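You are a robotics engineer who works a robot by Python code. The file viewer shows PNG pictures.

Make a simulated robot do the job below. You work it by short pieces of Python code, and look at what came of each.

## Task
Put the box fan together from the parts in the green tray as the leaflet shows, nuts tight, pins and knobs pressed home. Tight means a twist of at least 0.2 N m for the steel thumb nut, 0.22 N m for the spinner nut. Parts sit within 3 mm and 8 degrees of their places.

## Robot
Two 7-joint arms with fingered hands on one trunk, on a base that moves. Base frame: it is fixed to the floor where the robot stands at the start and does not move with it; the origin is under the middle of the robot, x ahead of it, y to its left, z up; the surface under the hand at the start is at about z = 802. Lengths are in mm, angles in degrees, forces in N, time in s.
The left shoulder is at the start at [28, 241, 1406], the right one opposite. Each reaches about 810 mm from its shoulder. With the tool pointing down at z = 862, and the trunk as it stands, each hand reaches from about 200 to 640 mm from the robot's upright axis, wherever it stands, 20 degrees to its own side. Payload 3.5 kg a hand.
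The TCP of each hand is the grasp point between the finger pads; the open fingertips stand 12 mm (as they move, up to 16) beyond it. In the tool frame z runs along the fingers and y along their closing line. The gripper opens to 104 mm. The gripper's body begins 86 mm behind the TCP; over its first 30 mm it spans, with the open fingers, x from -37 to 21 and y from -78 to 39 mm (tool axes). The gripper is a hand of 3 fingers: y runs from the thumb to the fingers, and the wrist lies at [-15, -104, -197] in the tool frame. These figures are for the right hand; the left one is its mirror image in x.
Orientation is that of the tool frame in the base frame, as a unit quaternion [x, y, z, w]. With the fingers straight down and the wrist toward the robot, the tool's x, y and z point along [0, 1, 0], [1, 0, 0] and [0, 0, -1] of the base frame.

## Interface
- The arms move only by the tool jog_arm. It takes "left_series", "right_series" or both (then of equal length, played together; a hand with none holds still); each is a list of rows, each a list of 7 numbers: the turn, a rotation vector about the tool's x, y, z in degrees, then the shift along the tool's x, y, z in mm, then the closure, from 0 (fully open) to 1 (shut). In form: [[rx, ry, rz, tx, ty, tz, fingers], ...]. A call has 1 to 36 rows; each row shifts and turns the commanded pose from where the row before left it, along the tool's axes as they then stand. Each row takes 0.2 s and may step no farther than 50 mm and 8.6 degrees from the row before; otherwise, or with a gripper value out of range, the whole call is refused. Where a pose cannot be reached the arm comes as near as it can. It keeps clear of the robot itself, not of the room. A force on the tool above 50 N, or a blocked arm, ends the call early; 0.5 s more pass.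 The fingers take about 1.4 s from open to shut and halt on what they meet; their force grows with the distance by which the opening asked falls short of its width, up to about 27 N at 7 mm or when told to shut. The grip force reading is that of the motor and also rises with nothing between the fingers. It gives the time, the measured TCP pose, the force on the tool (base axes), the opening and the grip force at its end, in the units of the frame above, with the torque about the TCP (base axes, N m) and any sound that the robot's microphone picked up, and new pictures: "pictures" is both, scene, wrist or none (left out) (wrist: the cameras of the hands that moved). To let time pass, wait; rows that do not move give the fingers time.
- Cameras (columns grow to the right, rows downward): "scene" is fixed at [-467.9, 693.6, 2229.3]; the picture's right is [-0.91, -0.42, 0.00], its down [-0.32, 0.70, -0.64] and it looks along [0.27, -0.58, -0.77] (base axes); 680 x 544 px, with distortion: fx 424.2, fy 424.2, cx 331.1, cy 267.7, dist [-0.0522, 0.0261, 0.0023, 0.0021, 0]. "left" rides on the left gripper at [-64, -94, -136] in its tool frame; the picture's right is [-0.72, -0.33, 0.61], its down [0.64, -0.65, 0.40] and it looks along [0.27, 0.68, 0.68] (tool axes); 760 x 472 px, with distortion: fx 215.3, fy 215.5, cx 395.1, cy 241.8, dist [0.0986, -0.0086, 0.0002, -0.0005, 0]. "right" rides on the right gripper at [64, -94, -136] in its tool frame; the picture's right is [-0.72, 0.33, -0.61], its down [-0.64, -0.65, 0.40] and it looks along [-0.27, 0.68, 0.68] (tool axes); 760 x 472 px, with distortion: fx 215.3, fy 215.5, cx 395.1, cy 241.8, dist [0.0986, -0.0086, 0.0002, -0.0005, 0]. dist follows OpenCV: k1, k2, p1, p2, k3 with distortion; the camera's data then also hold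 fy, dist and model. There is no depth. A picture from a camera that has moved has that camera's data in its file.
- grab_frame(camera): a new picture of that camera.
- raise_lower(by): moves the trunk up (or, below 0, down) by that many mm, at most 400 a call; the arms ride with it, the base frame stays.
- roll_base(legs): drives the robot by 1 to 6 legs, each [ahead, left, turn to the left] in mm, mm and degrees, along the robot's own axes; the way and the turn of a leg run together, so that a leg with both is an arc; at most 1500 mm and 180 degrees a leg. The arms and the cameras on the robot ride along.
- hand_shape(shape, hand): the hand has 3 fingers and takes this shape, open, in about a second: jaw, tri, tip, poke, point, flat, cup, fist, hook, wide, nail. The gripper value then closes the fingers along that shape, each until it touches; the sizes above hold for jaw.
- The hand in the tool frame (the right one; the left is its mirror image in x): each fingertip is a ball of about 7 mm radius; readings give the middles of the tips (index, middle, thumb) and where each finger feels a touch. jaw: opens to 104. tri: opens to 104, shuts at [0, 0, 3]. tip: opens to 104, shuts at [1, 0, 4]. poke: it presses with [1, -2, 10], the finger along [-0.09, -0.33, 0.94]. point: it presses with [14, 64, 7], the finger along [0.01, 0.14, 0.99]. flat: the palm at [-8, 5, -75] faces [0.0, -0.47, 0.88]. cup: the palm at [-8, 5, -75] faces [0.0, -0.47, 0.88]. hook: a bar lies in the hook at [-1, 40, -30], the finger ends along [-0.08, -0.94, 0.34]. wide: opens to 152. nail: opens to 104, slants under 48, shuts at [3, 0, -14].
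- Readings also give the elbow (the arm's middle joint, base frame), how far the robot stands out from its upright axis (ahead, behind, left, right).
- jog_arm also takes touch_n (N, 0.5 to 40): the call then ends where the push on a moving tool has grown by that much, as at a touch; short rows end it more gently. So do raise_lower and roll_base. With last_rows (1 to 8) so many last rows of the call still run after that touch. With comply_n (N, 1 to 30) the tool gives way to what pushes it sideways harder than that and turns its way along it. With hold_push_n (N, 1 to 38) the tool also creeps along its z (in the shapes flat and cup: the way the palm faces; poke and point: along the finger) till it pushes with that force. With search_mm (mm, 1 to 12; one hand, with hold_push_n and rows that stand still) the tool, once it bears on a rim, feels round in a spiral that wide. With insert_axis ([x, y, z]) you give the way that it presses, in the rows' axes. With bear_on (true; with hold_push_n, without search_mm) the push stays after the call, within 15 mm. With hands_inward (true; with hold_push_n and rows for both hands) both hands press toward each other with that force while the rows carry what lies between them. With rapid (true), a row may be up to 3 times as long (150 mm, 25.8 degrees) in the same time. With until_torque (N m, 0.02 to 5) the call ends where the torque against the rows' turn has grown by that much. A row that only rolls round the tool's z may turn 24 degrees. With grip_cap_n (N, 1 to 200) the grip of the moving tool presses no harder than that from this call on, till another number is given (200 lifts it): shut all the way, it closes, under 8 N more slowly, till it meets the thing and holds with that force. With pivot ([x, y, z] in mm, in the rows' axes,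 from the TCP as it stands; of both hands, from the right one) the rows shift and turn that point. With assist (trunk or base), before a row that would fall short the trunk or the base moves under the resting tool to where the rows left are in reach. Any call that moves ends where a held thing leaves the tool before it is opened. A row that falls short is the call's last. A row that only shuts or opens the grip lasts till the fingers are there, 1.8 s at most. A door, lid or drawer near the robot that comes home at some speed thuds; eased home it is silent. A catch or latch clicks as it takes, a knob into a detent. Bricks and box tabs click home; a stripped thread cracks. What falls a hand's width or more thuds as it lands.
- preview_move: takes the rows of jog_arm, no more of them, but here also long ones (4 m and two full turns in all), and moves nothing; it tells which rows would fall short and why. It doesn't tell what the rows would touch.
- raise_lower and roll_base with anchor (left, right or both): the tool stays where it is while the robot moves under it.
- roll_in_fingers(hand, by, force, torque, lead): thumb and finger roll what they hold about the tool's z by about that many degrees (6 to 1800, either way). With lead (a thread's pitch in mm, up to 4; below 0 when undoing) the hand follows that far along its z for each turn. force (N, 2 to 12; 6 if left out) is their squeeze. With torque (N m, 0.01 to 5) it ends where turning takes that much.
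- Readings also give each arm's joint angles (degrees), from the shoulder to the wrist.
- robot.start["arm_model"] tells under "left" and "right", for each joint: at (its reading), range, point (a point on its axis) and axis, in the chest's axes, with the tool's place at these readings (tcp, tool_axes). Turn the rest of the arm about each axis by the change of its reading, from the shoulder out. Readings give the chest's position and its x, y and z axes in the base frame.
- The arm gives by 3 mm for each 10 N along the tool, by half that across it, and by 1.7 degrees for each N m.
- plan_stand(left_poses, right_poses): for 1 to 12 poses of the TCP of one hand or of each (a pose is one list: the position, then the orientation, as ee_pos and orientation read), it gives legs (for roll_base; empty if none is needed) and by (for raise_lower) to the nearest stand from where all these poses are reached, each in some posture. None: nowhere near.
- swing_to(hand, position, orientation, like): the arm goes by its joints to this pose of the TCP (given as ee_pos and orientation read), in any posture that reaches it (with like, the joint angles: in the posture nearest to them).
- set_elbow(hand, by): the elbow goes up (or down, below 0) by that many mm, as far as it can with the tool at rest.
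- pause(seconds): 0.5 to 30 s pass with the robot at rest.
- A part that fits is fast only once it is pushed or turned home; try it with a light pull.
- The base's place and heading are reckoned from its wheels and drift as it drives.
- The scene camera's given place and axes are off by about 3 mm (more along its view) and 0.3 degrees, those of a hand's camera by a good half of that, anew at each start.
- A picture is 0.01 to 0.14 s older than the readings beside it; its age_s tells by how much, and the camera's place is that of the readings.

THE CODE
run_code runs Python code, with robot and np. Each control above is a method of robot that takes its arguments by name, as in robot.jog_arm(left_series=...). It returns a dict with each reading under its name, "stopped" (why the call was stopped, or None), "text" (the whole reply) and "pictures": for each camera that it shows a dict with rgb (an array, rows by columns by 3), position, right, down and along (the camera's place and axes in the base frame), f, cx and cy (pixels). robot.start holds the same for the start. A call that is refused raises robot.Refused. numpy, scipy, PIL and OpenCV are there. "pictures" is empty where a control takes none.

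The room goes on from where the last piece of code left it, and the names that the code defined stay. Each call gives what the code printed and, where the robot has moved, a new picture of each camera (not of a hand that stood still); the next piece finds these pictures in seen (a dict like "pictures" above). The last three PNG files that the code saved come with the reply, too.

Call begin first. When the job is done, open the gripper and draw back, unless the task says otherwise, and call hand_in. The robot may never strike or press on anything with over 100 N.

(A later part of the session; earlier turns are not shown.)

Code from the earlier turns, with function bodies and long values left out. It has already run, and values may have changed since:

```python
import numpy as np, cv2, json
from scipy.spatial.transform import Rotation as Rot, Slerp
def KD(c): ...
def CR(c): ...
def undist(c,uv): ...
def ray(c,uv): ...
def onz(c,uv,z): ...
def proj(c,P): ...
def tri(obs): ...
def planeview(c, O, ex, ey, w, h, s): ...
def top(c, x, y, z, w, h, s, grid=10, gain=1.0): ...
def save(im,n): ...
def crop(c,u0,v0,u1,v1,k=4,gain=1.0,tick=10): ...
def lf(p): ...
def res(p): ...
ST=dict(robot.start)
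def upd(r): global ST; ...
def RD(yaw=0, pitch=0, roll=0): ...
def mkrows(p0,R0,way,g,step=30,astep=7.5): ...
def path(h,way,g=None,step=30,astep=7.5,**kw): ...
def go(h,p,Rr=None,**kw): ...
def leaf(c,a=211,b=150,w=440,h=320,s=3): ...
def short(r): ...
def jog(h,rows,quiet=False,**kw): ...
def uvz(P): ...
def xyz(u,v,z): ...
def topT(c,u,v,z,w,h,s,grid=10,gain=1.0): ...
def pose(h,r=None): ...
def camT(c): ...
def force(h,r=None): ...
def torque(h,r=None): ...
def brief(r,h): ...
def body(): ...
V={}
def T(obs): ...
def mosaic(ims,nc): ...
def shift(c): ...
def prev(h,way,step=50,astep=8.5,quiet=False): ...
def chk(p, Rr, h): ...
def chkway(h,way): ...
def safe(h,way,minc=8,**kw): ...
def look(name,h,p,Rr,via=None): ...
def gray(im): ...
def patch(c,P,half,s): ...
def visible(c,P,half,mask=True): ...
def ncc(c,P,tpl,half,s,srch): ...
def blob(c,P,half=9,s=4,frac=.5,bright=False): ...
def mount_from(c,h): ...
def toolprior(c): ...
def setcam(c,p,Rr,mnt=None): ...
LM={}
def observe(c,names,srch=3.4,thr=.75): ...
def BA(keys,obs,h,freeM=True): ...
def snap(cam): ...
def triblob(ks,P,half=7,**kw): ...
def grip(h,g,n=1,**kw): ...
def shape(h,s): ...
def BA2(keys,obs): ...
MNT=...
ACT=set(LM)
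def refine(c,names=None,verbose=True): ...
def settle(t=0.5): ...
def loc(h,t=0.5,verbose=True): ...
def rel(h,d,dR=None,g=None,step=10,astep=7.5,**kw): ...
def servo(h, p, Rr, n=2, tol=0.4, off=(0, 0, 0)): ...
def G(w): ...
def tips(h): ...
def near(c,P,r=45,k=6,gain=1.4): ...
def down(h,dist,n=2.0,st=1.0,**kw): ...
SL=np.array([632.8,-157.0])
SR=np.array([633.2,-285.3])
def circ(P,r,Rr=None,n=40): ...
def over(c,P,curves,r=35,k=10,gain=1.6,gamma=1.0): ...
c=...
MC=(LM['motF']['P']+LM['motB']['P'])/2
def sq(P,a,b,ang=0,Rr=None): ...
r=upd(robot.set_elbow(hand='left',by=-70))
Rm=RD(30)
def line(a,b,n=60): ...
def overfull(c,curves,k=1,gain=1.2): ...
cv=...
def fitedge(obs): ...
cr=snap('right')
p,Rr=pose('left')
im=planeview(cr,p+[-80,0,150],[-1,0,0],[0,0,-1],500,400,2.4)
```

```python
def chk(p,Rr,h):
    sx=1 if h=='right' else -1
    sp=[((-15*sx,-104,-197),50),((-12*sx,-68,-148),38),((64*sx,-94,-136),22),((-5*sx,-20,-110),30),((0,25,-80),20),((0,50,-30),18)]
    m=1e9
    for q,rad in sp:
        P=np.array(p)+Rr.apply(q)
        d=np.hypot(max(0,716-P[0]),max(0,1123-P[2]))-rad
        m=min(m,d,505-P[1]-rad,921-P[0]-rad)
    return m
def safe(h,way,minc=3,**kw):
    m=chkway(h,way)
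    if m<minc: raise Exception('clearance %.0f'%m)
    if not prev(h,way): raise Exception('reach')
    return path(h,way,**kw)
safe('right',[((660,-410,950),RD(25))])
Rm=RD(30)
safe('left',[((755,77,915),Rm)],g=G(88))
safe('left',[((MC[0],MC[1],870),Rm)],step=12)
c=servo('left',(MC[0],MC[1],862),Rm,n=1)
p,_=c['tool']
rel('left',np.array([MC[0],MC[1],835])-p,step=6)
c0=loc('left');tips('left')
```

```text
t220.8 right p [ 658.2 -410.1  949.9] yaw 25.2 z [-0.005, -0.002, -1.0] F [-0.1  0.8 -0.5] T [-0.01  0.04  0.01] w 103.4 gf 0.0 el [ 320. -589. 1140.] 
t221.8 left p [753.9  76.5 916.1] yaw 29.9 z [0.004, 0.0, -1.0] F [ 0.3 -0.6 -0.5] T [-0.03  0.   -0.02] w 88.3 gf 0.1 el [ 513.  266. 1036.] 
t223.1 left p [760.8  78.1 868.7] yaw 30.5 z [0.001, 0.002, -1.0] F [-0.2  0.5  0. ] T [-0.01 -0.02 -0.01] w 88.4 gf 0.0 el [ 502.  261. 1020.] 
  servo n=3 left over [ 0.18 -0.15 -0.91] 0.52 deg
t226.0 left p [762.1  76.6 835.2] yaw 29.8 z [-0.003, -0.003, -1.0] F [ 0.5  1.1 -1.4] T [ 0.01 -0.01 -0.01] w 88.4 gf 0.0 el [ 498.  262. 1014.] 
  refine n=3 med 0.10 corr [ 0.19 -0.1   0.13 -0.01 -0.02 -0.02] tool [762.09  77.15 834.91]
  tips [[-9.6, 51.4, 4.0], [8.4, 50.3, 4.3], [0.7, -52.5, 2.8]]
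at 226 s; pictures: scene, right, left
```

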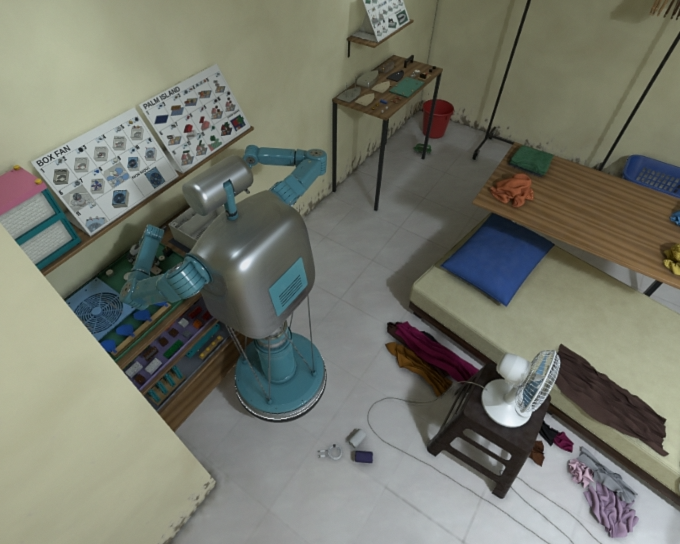

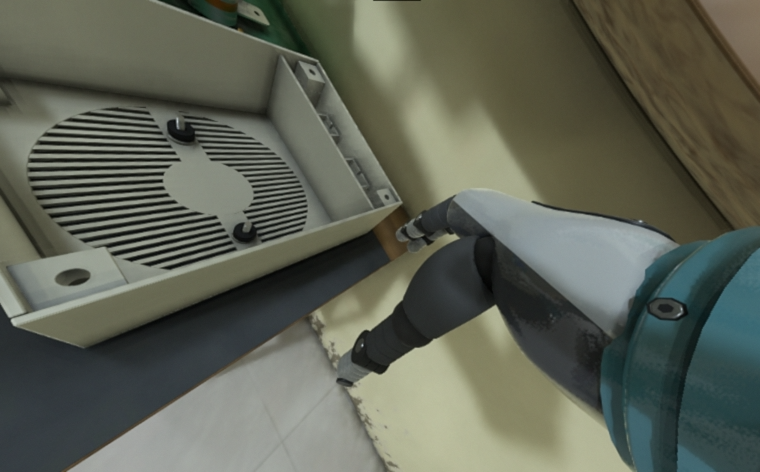

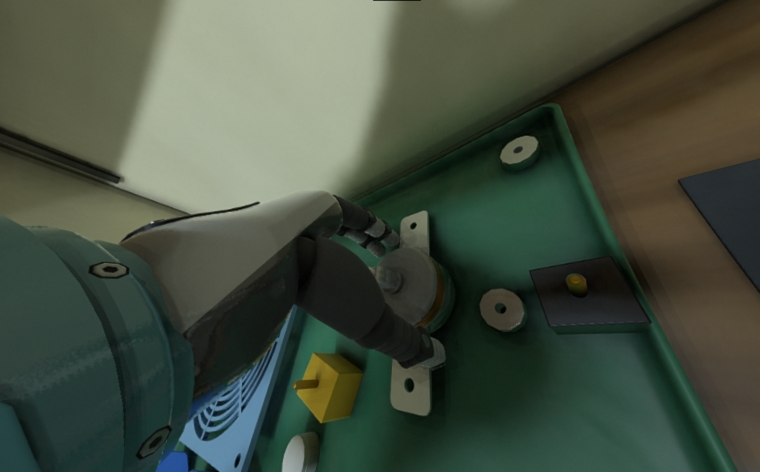

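```python
ACT-= {'motF','motB'}
r=grip('left',G(70),grip_cap_n=7)
r=grip('left',1.0)
r=settle(0.6);brief(r,'left')
r=grip('left',1.0,2,grip_cap_n=20)
r=settle(0.6);brief(r,'left');tips('left')
def toolcam(c):
    # the same picture with the camera given in the tool frame turned so z is up (x=tool y, y=tool x)
    d=dict(c);F=RD(0);mp,mr=MNT[c['hand']]
    M=(F*mr).as_matrix();d['position']=F.apply(mp);d['right'],d['down'],d['along']=M[:,0],M[:,1],M[:,2]
    return d
def w2h(c,P):
    p,Rr=c['tool'];return RD(0).apply(Rr.inv().apply(np.array(P)-p))
def h2w(c,Q):
    p,Rr=c['tool'];return p+Rr.apply(RD(0).inv().apply(np.array(Q)))
HF=w2h(c0,LM['motF']['P']);HB=w2h(c0,LM['motB']['P']);print('before',HF,HB)
def holes(c):
    t=toolcam(c);a=blob(t,HF,9)[0];b=blob(t,HB,9)[0];print('holes',a,b,np.linalg.norm(a-b));return a,b
holes(c0)
c1=loc('left');holes(c1)
r=rel('left',(0,0,20),step=5)
r=settle(0.8);brief(r,'left')
c2=loc('left',0);holes(c2)
```

```text
t227.8 left p [762.2  76.8 835.1] yaw 29.9 z [-0.003, -0.003, -1.0] F [ 0.3 -0.1  0.3] T [-0.02  0.01  0.  ] w 70.3 gf 0.1 el [ 498.  262. 1014.] 
    >> left_mean force: [0.04, -0.29, -0.1]
    >> right_mean force: [0.14, -0.03, 0.16]
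t229.1 left p [762.1  76.7 835.1] yaw 29.8 z [-0.005, -0.002, -1.0] F [ 0.6 -0.2 -0.6] T [-0.05 -0.04 -0.02] w 59.2 gf 7.2 el [ 498.  262. 1014.] 
    >> left_mean force: [0.1, 0.17, -0.04]
    >> left_touch: [[-7.3, 30.4, 3.2], [7.8, 30.0, 3.5], [-0.1, -32.9, 2.5]]
    >> right_mean force: [0.09, -0.05, -0.09]
t229.7 left p [762.2  76.7 835.1] yaw 29.8 z [-0.005, -0.002, -1.0] F [ 1.3  0.2 -0.2] T [0.01 0.02 0.02] w 59.2 gf 7.3 el [ 498.  262. 1014.] 
    >> left_mean force: [0.36, -0.1, -0.03]
    >> left_touch: [[-8.0, 30.3, 4.1], [7.0, 30.0, 3.7], [0.3, -32.6, 3.0]]
    >> right_mean force: [0.04, -0.38, 0.0]
t230.4 left p [761.9  76.7 834.8] yaw 29.8 z [-0.005, -0.002, -1.0] F [-0.9 -0.4 -0.1] T [-0.02 -0.01 -0.03] w 54.9 gf 20.0 el [ 498.  262. 1014.] 
    >> left_mean force: [-0.19, -0.27, -0.06]
    >> left_touch: [[-9.0, 29.8, 4.3], [8.0, 29.8, 3.8], [-0.8, -32.2, 2.9]]
    >> right_mean force: [0.15, 0.05, 0.11]
t231.0 left p [762.1  76.9 834.8] yaw 29.8 z [-0.006, -0.004, -1.0] F [-0.8 -0.1  0.4] T [-0.03 -0.02 -0.01] w 53.8 gf 20.3 el [ 498.  262. 1014.] 
    >> left_mean force: [-0.54, 0.18, -0.09]
    >> left_touch: [[-8.4, 29.6, 3.5], [7.0, 30.3, 4.0], [-0.7, -32.3, 3.3]]
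    >> right_mean force: [-0.12, 0.06, -0.22]
  tips [[-9.7, 33.9, 4.2], [8.2, 34.1, 3.9], [0.4, -38.3, 3.6]]
before [-56.73  32.12 -15.1 ] [ 55.76 -30.73 -14.75]
holes [-56.41  32.12 -15.1 ] [ 55.79 -30.64 -14.75] 128.5606060247346
  refine n=2 med 0.08 corr [ 0.14 -0.05  0.21 -0.01 -0.02 -0.  ] tool [761.88  77.37 834.71]
holes [-56.37  32.05 -15.1 ] [ 55.99 -30.84 -14.75] 128.76590919539436
t232.6 left p [761.9  77.5 853.9] yaw 29.8 z [-0.006, -0.004, -1.0] F [ 0.4 -0.3 -4.8] T [-0.01  0.01 -0.02] w 53.4 gf 20.4 el [ 501.  264. 1018.] 
    >> left_touch: [[-7.6, 30.5, 3.7], [7.2, 30.1, 3.6], [-0.7, -32.7, 2.9]]
t233.4 left p [762.1  77.6 854. ] yaw 29.8 z [-0.006, -0.004, -1.0] F [ 0.3  1.2 -5.5] T [0.05 0.02 0.  ] w 53.4 gf 20.0 el [ 501.  264. 1018.] 
    >> left_mean force: [-0.05, -0.39, -5.46]
    >> left_touch: [[-8.1, 30.1, 3.7], [7.9, 29.8, 3.4], [-1.1, -31.9, 3.2]]
    >> right_mean force: [0.03, 0.05, 0.16]
  refine n=2 med 0.15 corr [ 0.26 -0.83  0.17 -0.01 -0.04 -0.01] tool [762.29  77.17 854.29]
holes [-56.53  31.46 -15.1 ] [ 56.   -30.95 -14.75] 128.67858520283605
at 233 s; pictures: scene, left
```

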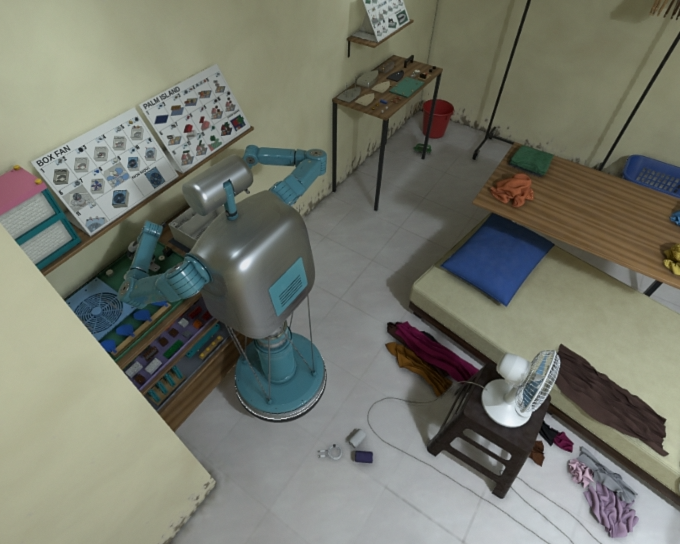

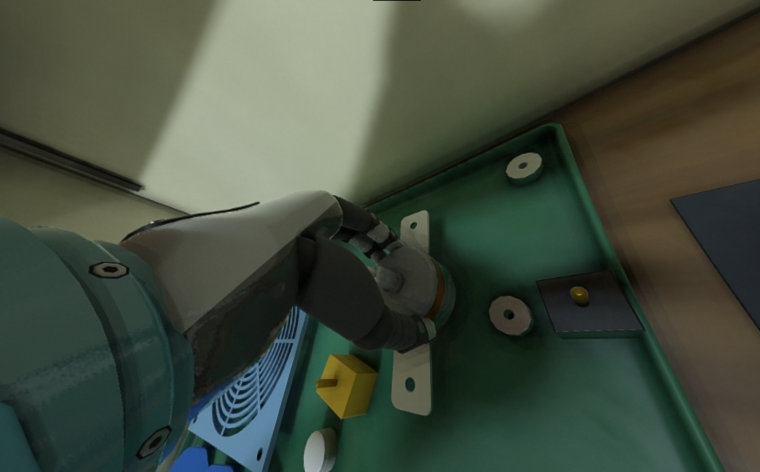

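```python
safe('left',[((755,70,900),None),((725,60,950),None),((660,-20,950),RD(-30)),((633,-221,950),RD(-60.8)),((633,-221,885),None)],step=20,astep=5)
c=loc('left');a,b=holes(c)
def plan2(a,b,A,B,z):
    yaw=np.degrees(np.arctan2(B[1]-A[1],B[0]-A[0])-np.arctan2(b[1]-a[1],b[0]-a[0]))
    m=Rot.from_euler('z',yaw,degrees=True).apply((a+b)/2)
    return np.array([*((A+B)/2-m[:2]),z]),RD(yaw)
pt,Rt=plan2(a,b,SL,SR,858);print(pt)
c=servo('left',pt,Rt);cr=loc('right',0);a,b=holes(c);brief(ST,'left')
A,B=h2w(c,a),h2w(c,b);print(A,B)
cv=[circ(A,3.4),circ(B,3.4),circ((*SL,834),2.5),circ((*SR,834),2.5),circ((*SL,818.5),9.7),circ((*SR,818.5),9.7)]
save(mosaic([over(cc,(*S_,838),cv,r=30,k=10,gain=1.8,gamma=.7) for S_ in(SL,SR) for cc in(c,cr)],2),'a.png')
```

```text
t240.4 left p [ 632.6 -221.4  884.2] yaw -60.7 z [0.003, 0.003, -1.0] F [-0.4 -0.4 -6.1] T [0.   0.   0.01] w 53.6 gf 19.7 el [ 533.  145. 1056.] 
    >> left_touch: [[-8.2, 30.1, 3.3], [7.4, 30.3, 3.9], [-1.2, -32.5, 2.8]]
  refine n=9 med 0.24 corr [ 0.06 -0.71 -0.83 -0.07  0.16  0.  ] tool [ 632.51 -221.65  884.  ]
holes [-56.04  29.35 -15.1 ] [ 49.72 -17.02 -14.75] 115.48163583263042
[ 628.64 -226.54  858.  ]
  servo n=5 left over [-0.18 -0.19  0.01] 0.38 deg
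  refine n=8 med 0.36 corr [ 0.62 -0.58  0.08 -0.01  0.18  0.1 ] tool [ 659.3  -411.23  949.5 ]
holes [-57.21  29.89 -15.1 ] [ 56.74 -29.96 -14.75] 128.71300910103824
t243.9 left p [ 629.6 -226.2  858.3] yaw -66.1 z [0.003, 0.005, -1.0] F [-0.2  0.6 -5.7] T [-0.03 -0.01  0.01] w 53.3 gf 20.4 el [ 531.  146. 1050.] 
    >> left_mean force: [-0.27, 0.09, -5.67]
    >> left_touch: [[-7.6, 29.4, 3.0], [7.3, 29.7, 4.0], [0.5, -31.7, 3.5]]
    >> right_mean force: [0.07, 0.16, 0.15]
[ 632.96 -161.85  843.25] [ 624.53 -290.28  842.87]
at 244 s; pictures: scene, left, a.png
```

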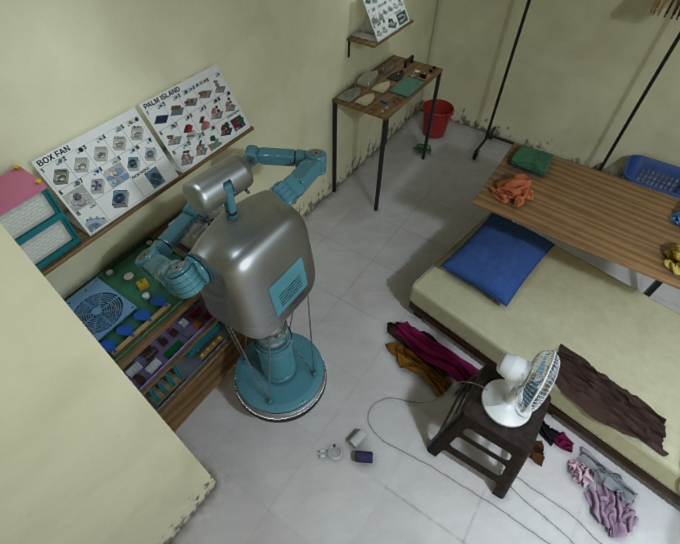

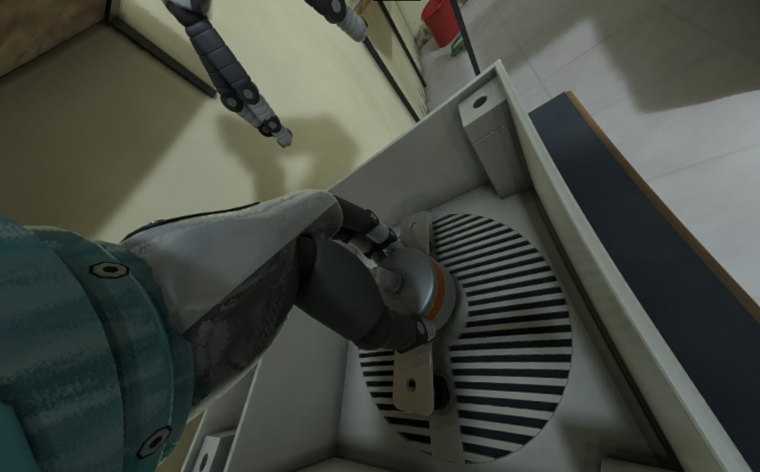

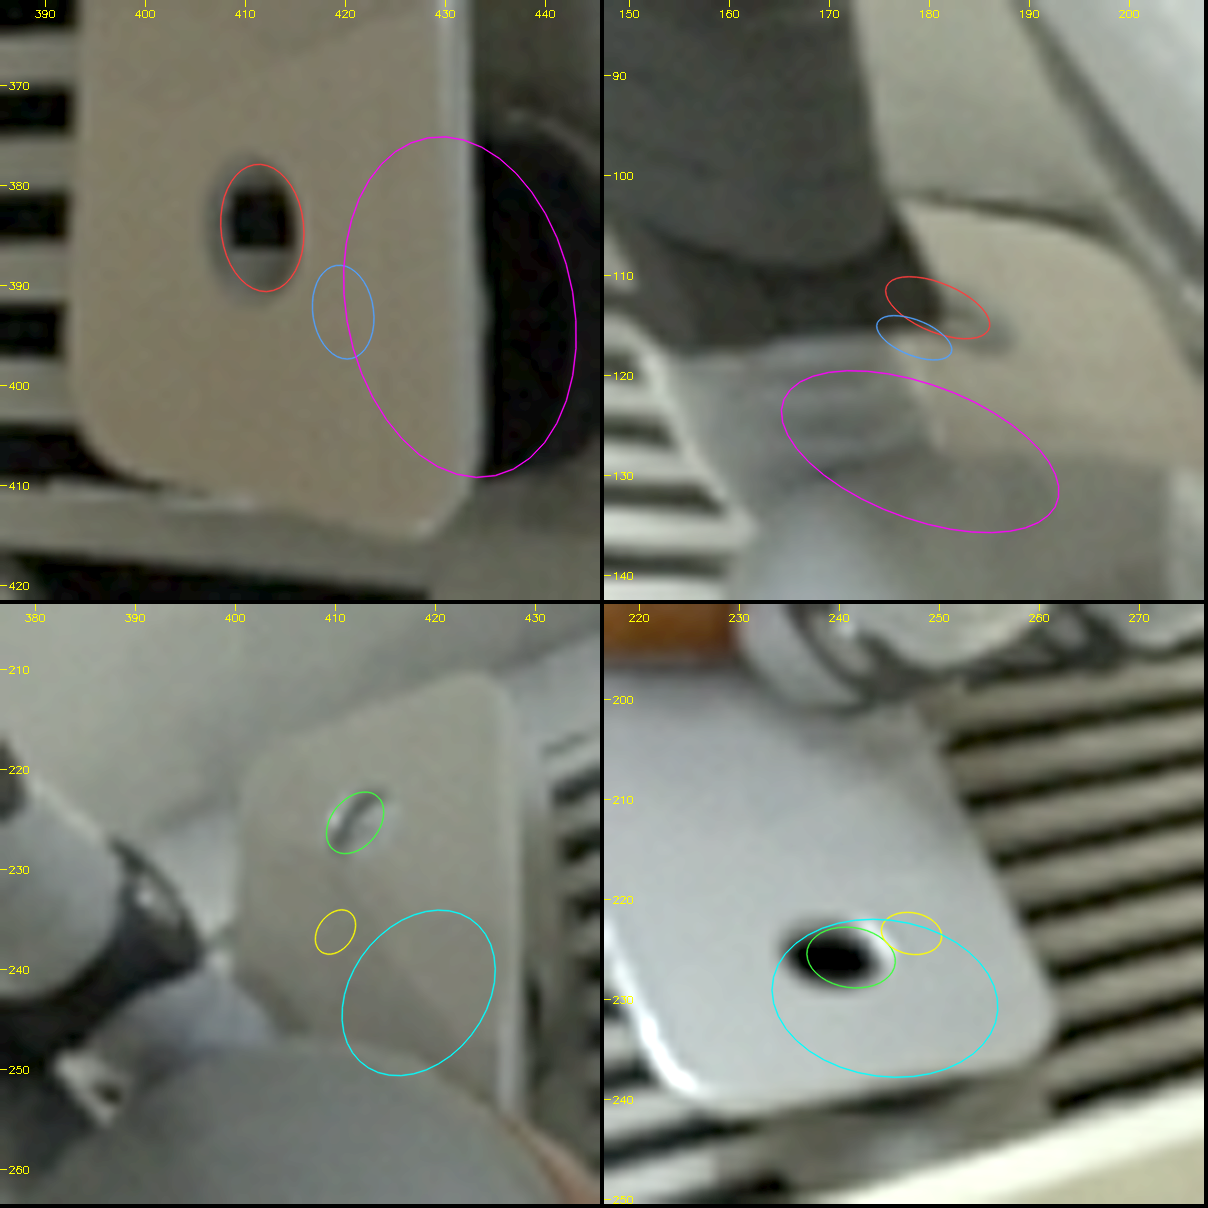

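```python
a0=np.array([-56.53,31.46,-15.1]);b0=np.array([56.0,-30.95,-14.75])
pt,Rt=plan2(a0,b0,SL,SR,857);print(pt)
c=servo('left',pt,Rt);cr=loc('right',0);brief(ST,'left')
save(mosaic([top(toolcam(cc),q[0],q[1],q[2],44,44,10,5,1.8) for cc in(c2,c) for q in(a0,b0)],2),'b.png')
A,B=h2w(c,a0),h2w(c,b0);print(A,B)
cv=[circ(A,3.4),circ(B,3.4),circ((*SL,834),2.5),circ((*SR,834),2.5),circ((*SL,818.5),9.7),circ((*SR,818.5),9.7)]
save(mosaic([over(cc,(*S_,838),cv,r=30,k=10,gain=1.8,gamma=.7) for S_ in(SL,SR) for cc in(c,cr)],2),'a.png')
```

```text
[ 632.91 -221.51  857.  ]
  servo n=6 left over [ 0.05 -0.62 -0.8 ] 0.20 deg
  refine n=8 med 0.34 corr [ 0.62 -0.59  0.06 -0.03  0.18  0.1 ] tool [ 659.3  -411.25  949.49]
t246.3 left p [ 632.6 -221.4  858.7] yaw -60.9 z [-0.007, 0.002, -1.0] F [ 0.   0.  -4.7] T [ 0.    0.   -0.01] w 53.5 gf 20.2 el [ 528.  149. 1050.] 
    >> left_mean force: [0.15, 0.53, -5.25]
    >> left_touch: [[-5.7, 29.9, 4.6], [8.0, 29.5, 4.2], [0.1, -32.3, 3.4]]
    >> right_mean force: [0.41, 0.08, -0.41]
[ 632.79 -156.16  842.84] [ 633.03 -284.84  842.92]
at 246 s; pictures: scene, left, b.png, a.png
```

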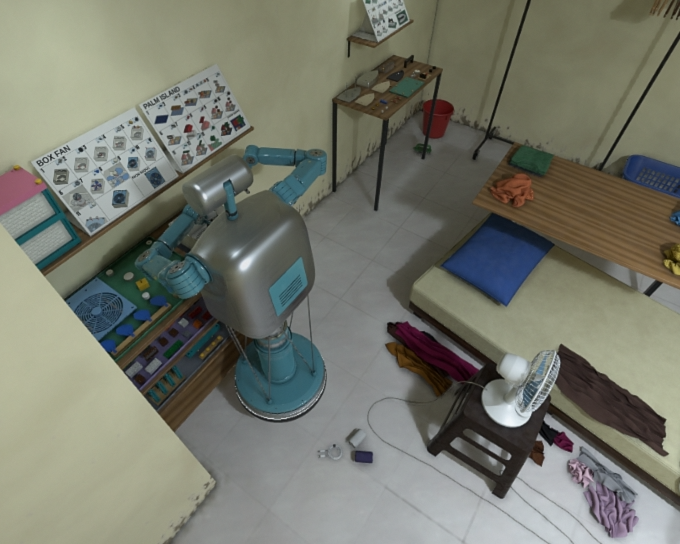

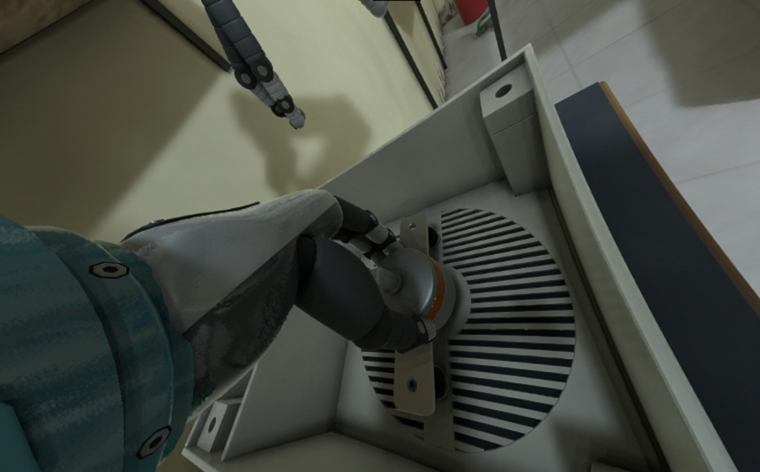

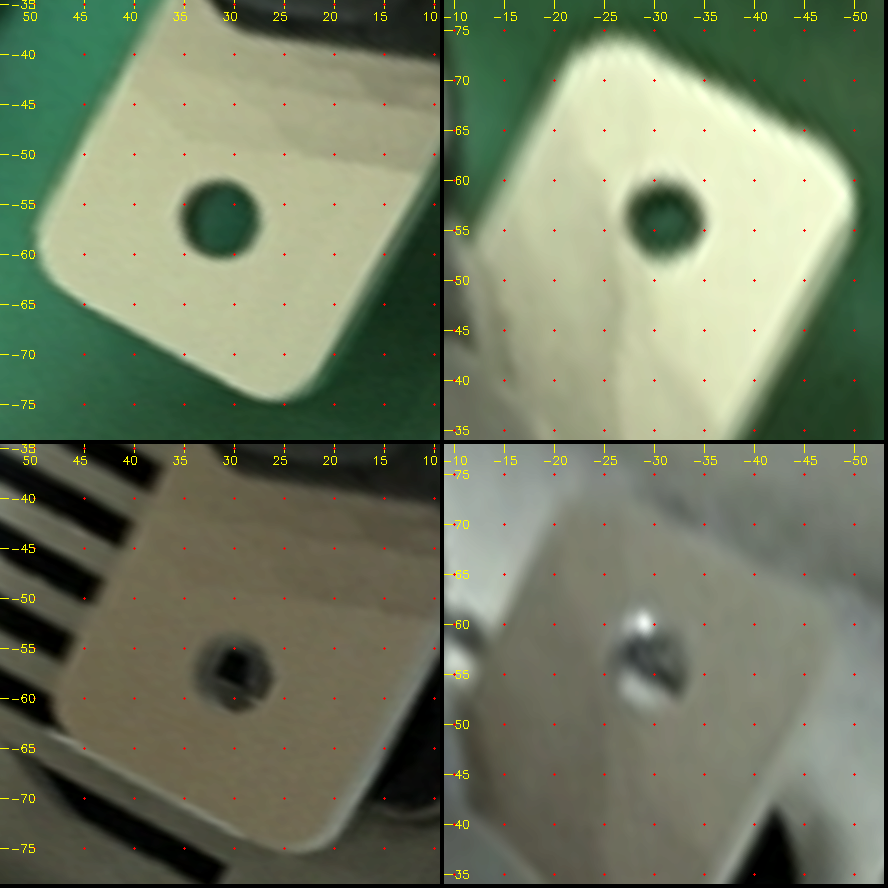

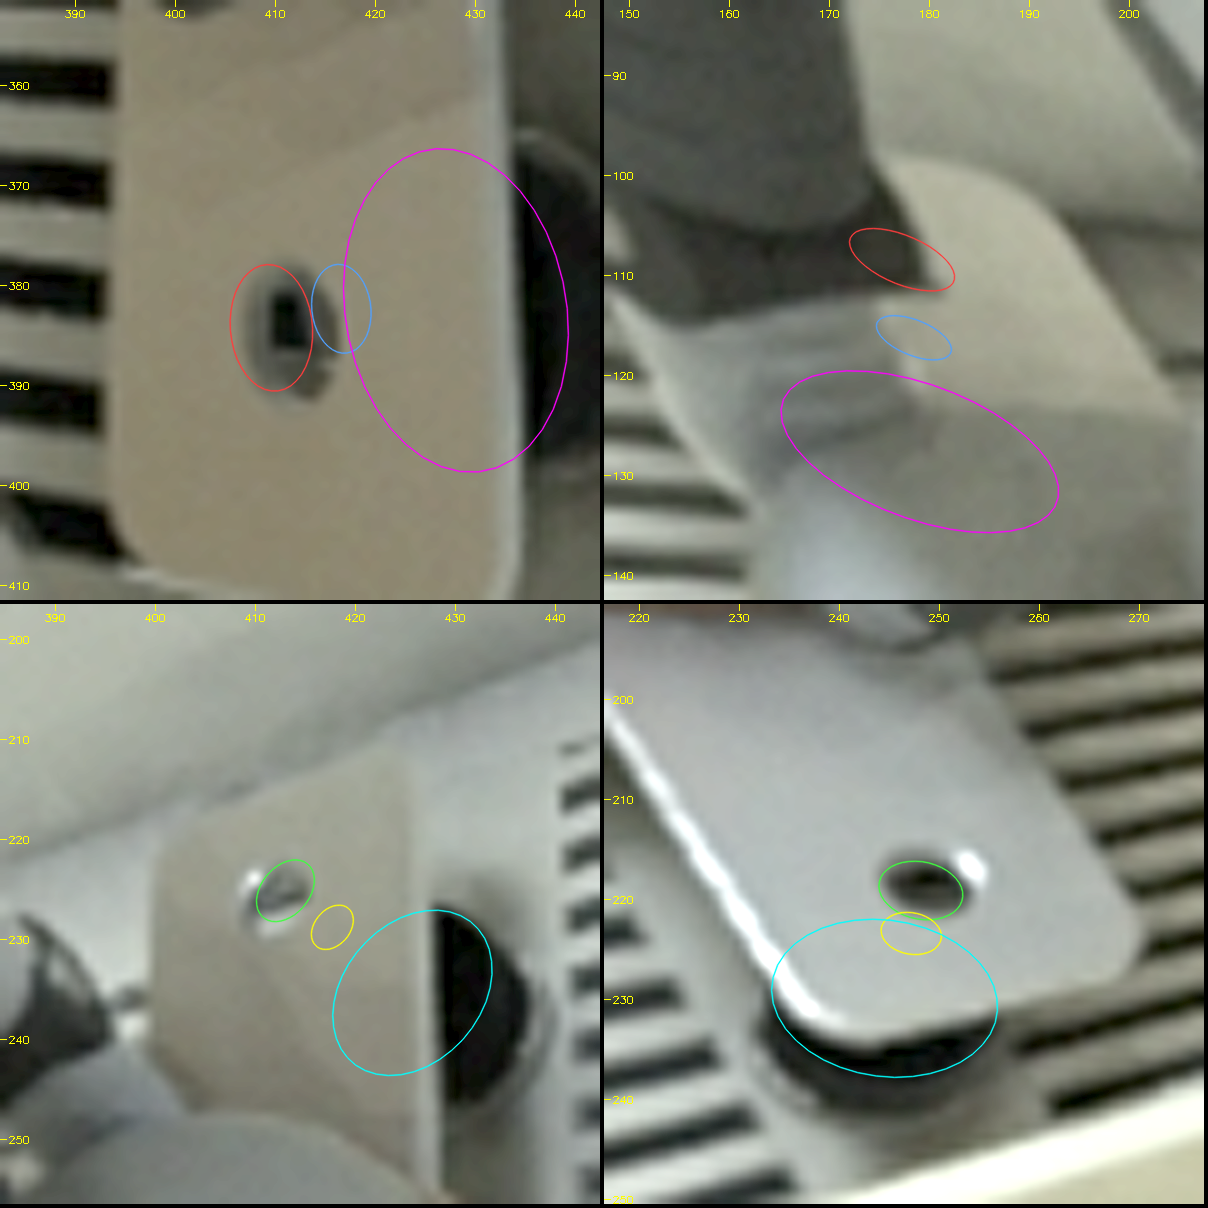

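```python
a0=np.array([-57.4,29.9,-15.1]);b0=np.array([56.3,-29.4,-14.75])
pt,Rt=plan2(a0,b0,SL,SR,854);print(pt)
c=servo('left',pt,Rt)
r=down('left',22,3.0,1.0)
r=settle();brief(r,'left')
c=loc('left',0);cr=loc('right',0)
A,B=h2w(c,a0),h2w(c,b0);print(A,B)
cv=[circ(A,4),circ(B,4),circ((*SL,834),2.5),circ((*SR,834),2.5)]
save(mosaic([over(cc,(*S_,826),cv,r=30,k=10,gain=1.8,gamma=.7) for S_ in(SL,SR) for cc in(c,cr)],2),'a.png')
```

```text
[ 633.03 -221.75  854.  ]
  servo n=6 left over [ 0.35  0.27 -0.09] 0.48 deg
t253.2 left p [ 634.1 -221.6  837. ] yaw -62.1 z [0.004, -0.001, -1.0] F [-0.7  0.7 -4.6] T [0.04 0.03 0.11] w 53.6 gf 20.0 el [ 523.  148. 1042.] STOP:stopped in row 20 (left hand): the force on the tool changed by as much as was asked; the commanded pose now lies on the row's line, as far along as the tool got
    >> left_touch: [[-6.7, 29.6, 3.8], [8.3, 30.3, 3.8], [0.1, -32.8, 3.0]]
    >> stopped in row 20 (left hand): the force on the tool changed by as much as was asked; the commanded pose now lies on the row's line, as far along as the tool got
t253.7 left p [ 634.1 -221.6  837. ] yaw -62.1 z [0.004, -0.001, -1.0] F [ 0.1 -0.1 -3.8] T [0.03 0.03 0.05] w 53.6 gf 20.0 el [ 523.  148. 1042.] 
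    >> left_mean force: [-1.12, 0.1, -4.39]
    >> left_touch: [[-7.2, 30.5, 4.1], [8.6, 31.0, 4.0], [-0.3, -32.7, 2.8]]
    >> right_mean force: [0.05, -0.12, 0.15]
  refine n=6 med 0.31 corr [-0.37 -0.78  0.36  0.12  0.39  0.11] tool [ 632.96 -222.05  838.05]
  refine n=8 med 0.32 corr [ 0.59 -0.59  0.11 -0.01  0.18  0.1 ] tool [ 659.18 -411.27  949.64]
[ 632.89 -157.25  823.26] [ 633.26 -285.49  823.  ]
at 254 s; pictures: scene, left, a.png
```

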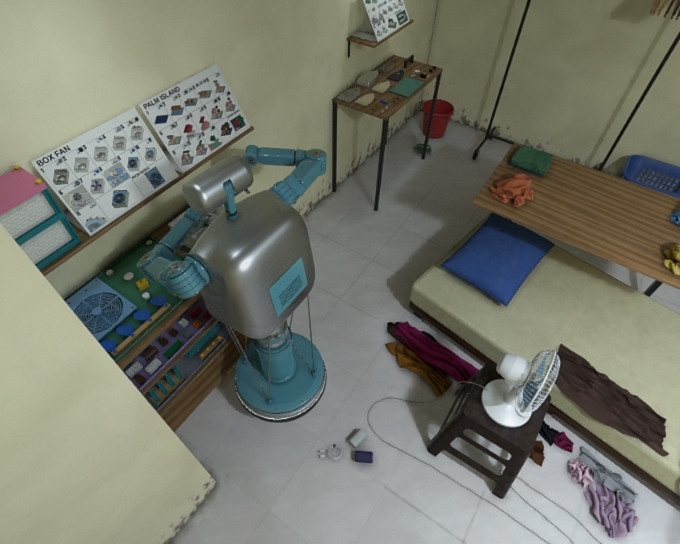

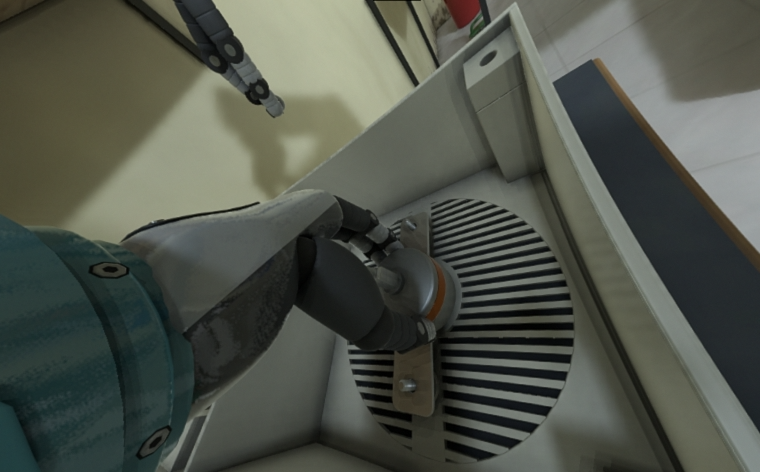

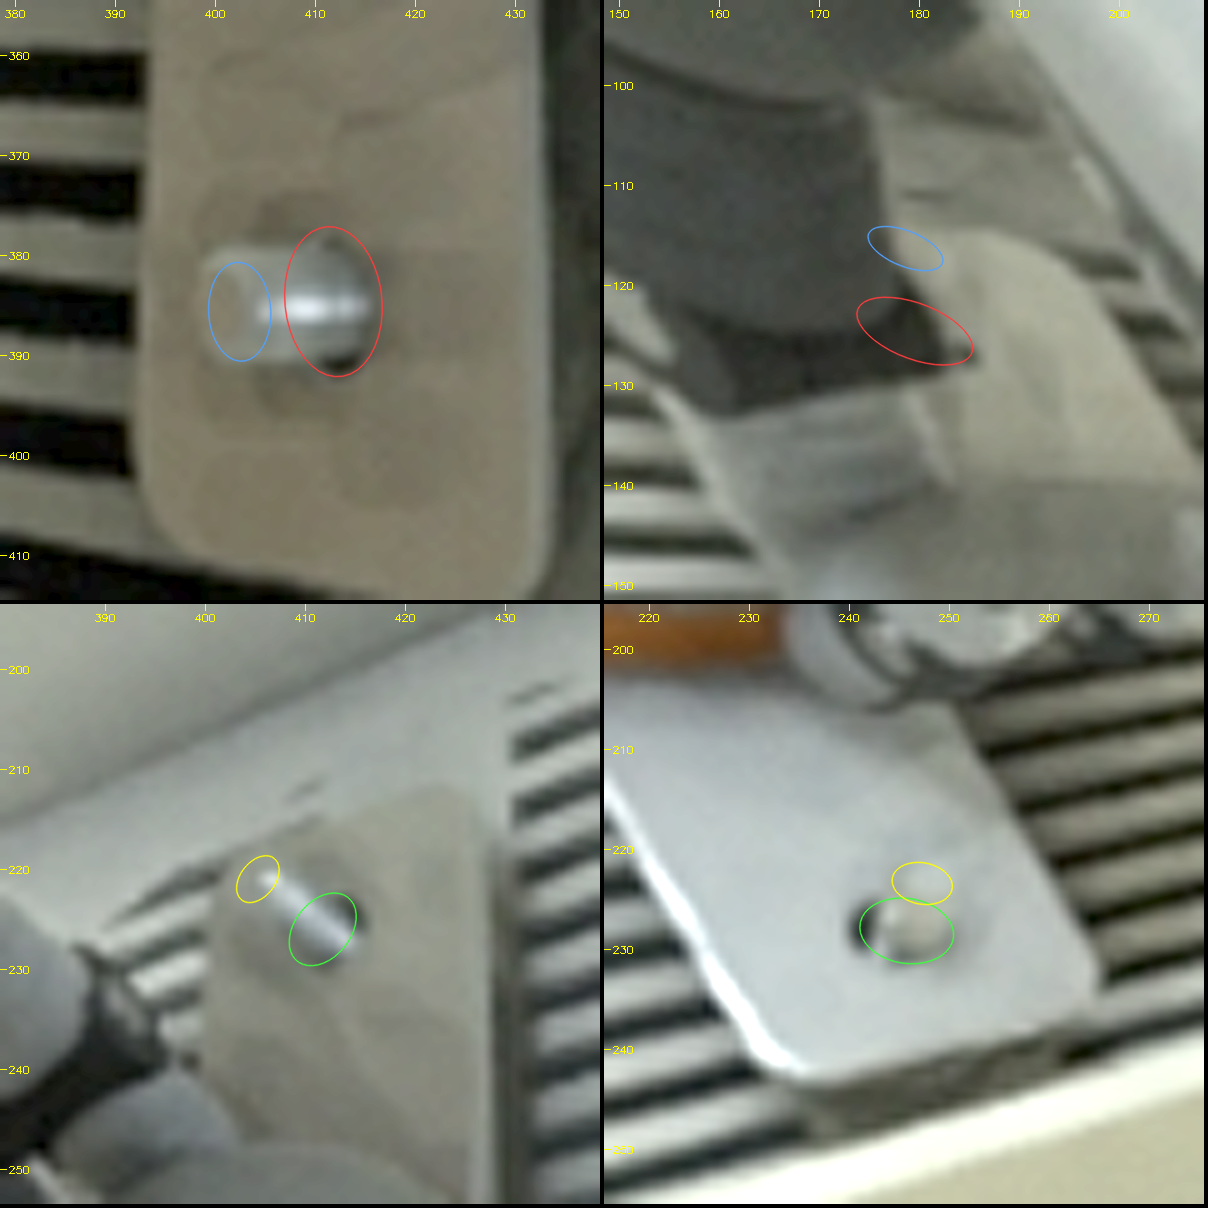

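```python
r=down('left',3,6.0,.5)
r=settle();brief(r,'left')
grip('left',G(84))
rel('left',(0,0,75),step=15)
safe('left',[((640,-200,940),RD(-40))])
for n in('f0','f1','f2','f3','f4','f5'): ACT.discard(n)
c=loc('left');cr=loc('right',0)
MCc=(SL+SR)/2
cv=[circ((*MCc,843),30),sq((*MCc,866.5),5,5),circ((*MCc,883),3),sq((*MCc,822),16,77.5,.2),circ((*SL,834),3),circ((*SR,834),3)]
save(np.hstack([over(c,(*MCc,830),cv,r=90,k=4,gain=1.8,gamma=.7),over(cr,(*MCc,830),cv,r=90,k=4,gain=1.8,gamma=.7)]),'a.png')
```

```text
t255.6 left p [ 634.1 -221.6  836.7] yaw -62.1 z [0.004, -0.001, -1.0] F [-0.4  0.  -2.4] T [0.03 0.01 0.09] w 53.5 gf 20.2 el [ 523.  150. 1041.] STOP:stopped in row 6 (left hand): the force on the tool changed by as much as was asked; the commanded pose now lies on the row's line, as far along as the tool got
    >> left_touch: [[-7.1, 29.8, 4.2], [8.1, 29.9, 3.9], [-0.2, -33.5, 2.7]]
    >> stopped in row 6 (left hand): the force on the tool changed by as much as was asked; the commanded pose now lies on the row's line, as far along as the tool got
t256.1 left p [ 634.1 -221.6  836.7] yaw -62.1 z [0.004, -0.001, -1.0] F [-0.6  0.1 -2.5] T [0.06 0.06 0.06] w 53.5 gf 19.9 el [ 523.  150. 1041.] 
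    >> left_mean force: [-0.08, -0.22, -2.93]
    >> left_touch: [[-7.1, 29.9, 3.5], [8.0, 29.7, 4.1], [-0.3, -32.8, 2.8]]
    >> right_mean force: [-0.1, 0.12, -0.29]
t257.5 left p [ 634.1 -221.7  836.7] yaw -62.4 z [0.005, -0.002, -1.0] F [-0.3  0.  -0.1] T [-0.02  0.03  0.  ] w 85.3 gf 0.0 el [ 523.  150. 1041.] 
    >> left_mean force: [-0.12, -0.14, -0.57]
    >> right_mean force: [0.04, 0.06, -0.1]
t258.9 left p [ 634.  -221.8  911.6] yaw -62.4 z [0.005, -0.002, -1.0] F [-0.2  0.4  0. ] T [-0.01  0.06 -0.02] w 85.3 gf 0.0 el [ 540.  148. 1073.] 
t260.0 left p [ 639.4 -199.6  940.8] yaw -39.9 z [0.001, -0.002, -1.0] F [ 0.4 -0.1 -0.1] T [-0.02 -0.   -0.03] w 85.1 gf 0.1 el [ 543.  151. 1077.] 
  refine n=11 med 0.19 corr [ 0.29 -1.12  0.   -0.12  0.09  0.08] tool [ 639.84 -200.24  940.63]
  refine n=7 med 0.14 corr [ 0.78 -0.68  0.21 -0.01  0.19  0.04] tool [ 659.19 -411.18  949.84]
at 260 s; pictures: scene, left, a.png
```

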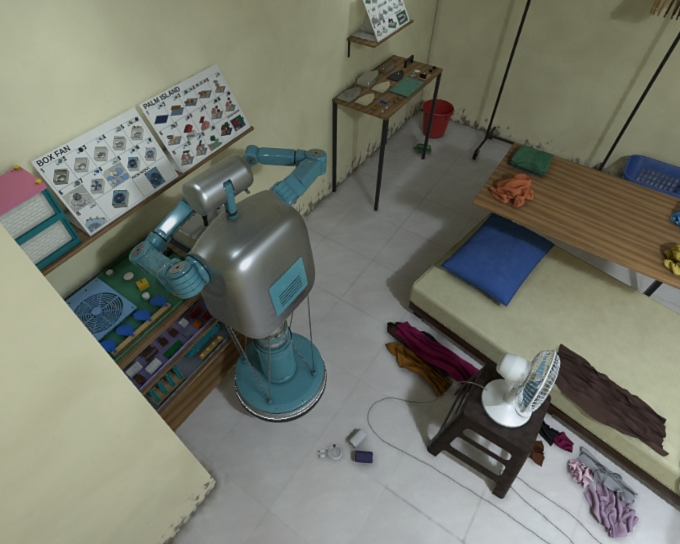

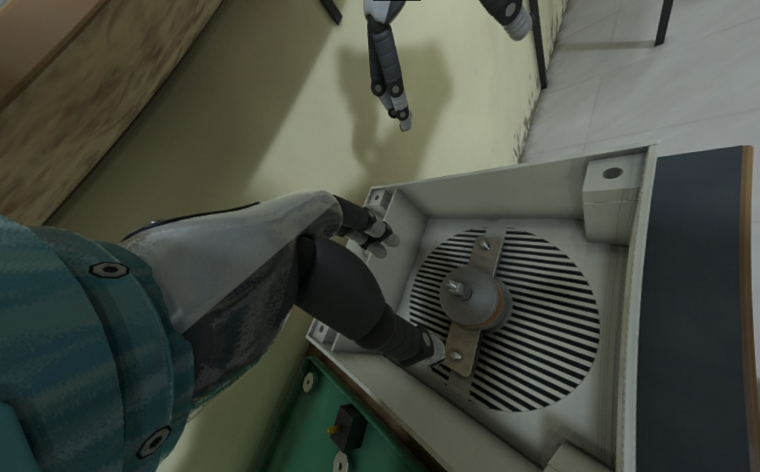

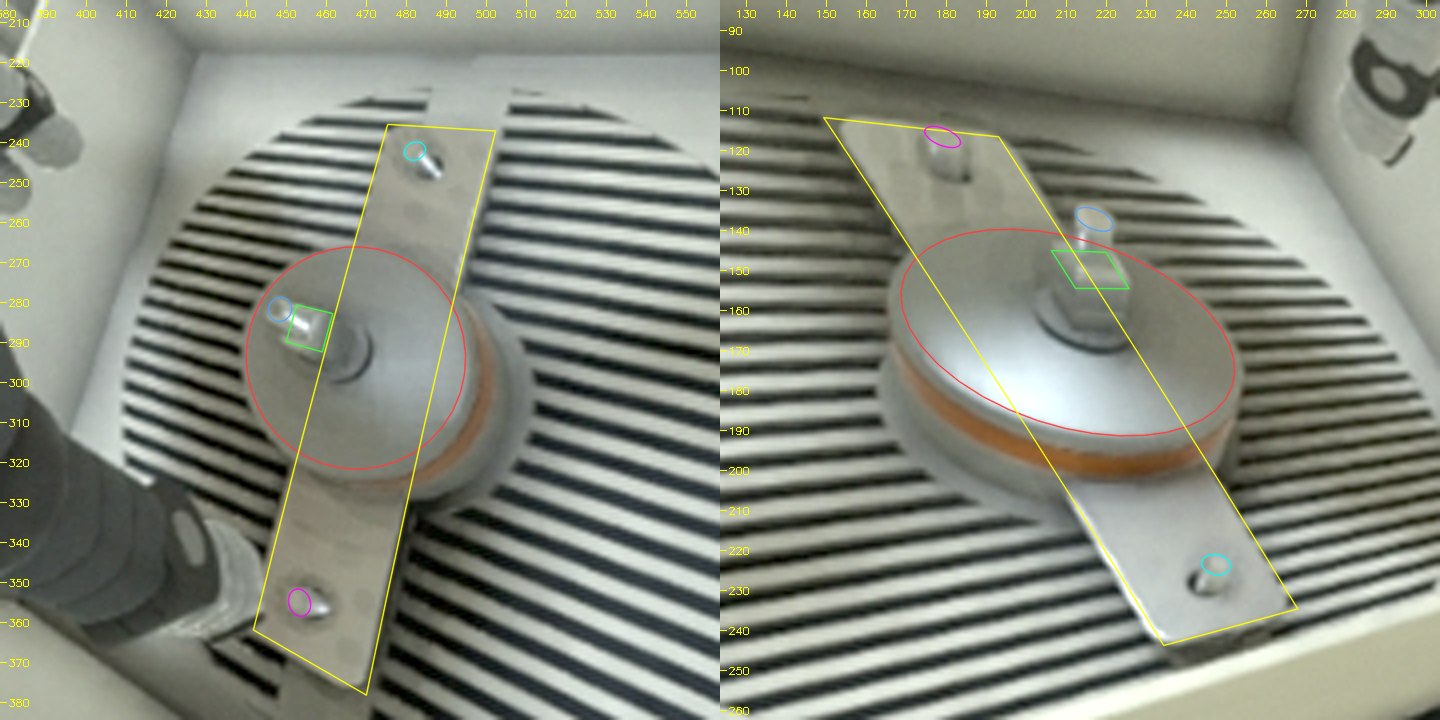

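```python
safe('left',[((660,0,950),RD(-20)),((690,230,940),RD(-25))])
r=upd(robot.set_elbow(hand='right',by=-100));brief(r,'right')
shape('right','tri')
nA=LM['nutA']['P'].copy()
safe('right',[((660,-200,945),RD(15)),((720,0,935),RD(10)),((nA[0],nA[1],865),RD(10))],g=G(42))
c=servo('right',(nA[0],nA[1],850),RD(10),n=1);tips('right');body()
cl=loc('left',0)
save(np.hstack([near(c,nA,60,6),near(cl,nA,60,6)]),'a.png')
```

```text
t264.0 left p [692.2 208.5 941.2] yaw -25.2 z [-0.002, 0.003, -1.0] F [0.2 0.9 0. ] T [0.01 0.01 0.01] w 85.1 gf 0.0 el [ 389.  447. 1122.] STOP:stopped in row 15 (left hand): the arm was blocked (forearm on something outside); the commanded pose is now the measured one
    >> the left forearm leant on something, up to 17 N
    >> stops so far: 1
    >> stopped in row 15 (left hand): the arm was blocked (forearm on something outside); the commanded pose is now the measured one
t265.4 right p [ 658.8 -410.   949.3] yaw 25.4 z [-0.004, 0.002, -1.0] F [0.2 0.3 0. ] T [-0.01  0.01  0.03] w 103.4 gf 0.0 el [ 324. -559. 1046.] 
    >> the left forearm leant on something, up to 6 N
    >> stops so far: 1
t270.4 right p [745.6  11.  866.3] yaw 10.2 z [-0.002, 0.001, -1.0] F [-0.3 -0.9  0.3] T [-0.04 -0.01 -0.02] w 42.4 gf 0.1 el [ 511. -263. 1017.] 
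    >> stops so far: 1
  servo n=0 left over [-0.13 -0.2  -0.14] 0.43 deg
  tips [[8.0, 27.7, 3.6], [-8.7, 28.3, 4.4], [0.2, -28.9, 3.0]]
base [188.9 -57.8] 0.0 chest [ 240.57  -57.83 1189.  ] [0.139, -0.0259, 0.99] out [621.0, 240.0, 578.0, 301.0] trunk [-283.0, 471.0]
 L [66.4, 66.0, -61.1, 116.0, 64.2, -60.7, 24.2]  R [61.5, -1.7, -66.2, 75.6, 17.3, -79.0, 55.8]
  refine: few landmarks ['nutA']
at 272 s; pictures: scene, right, left, a.png
```

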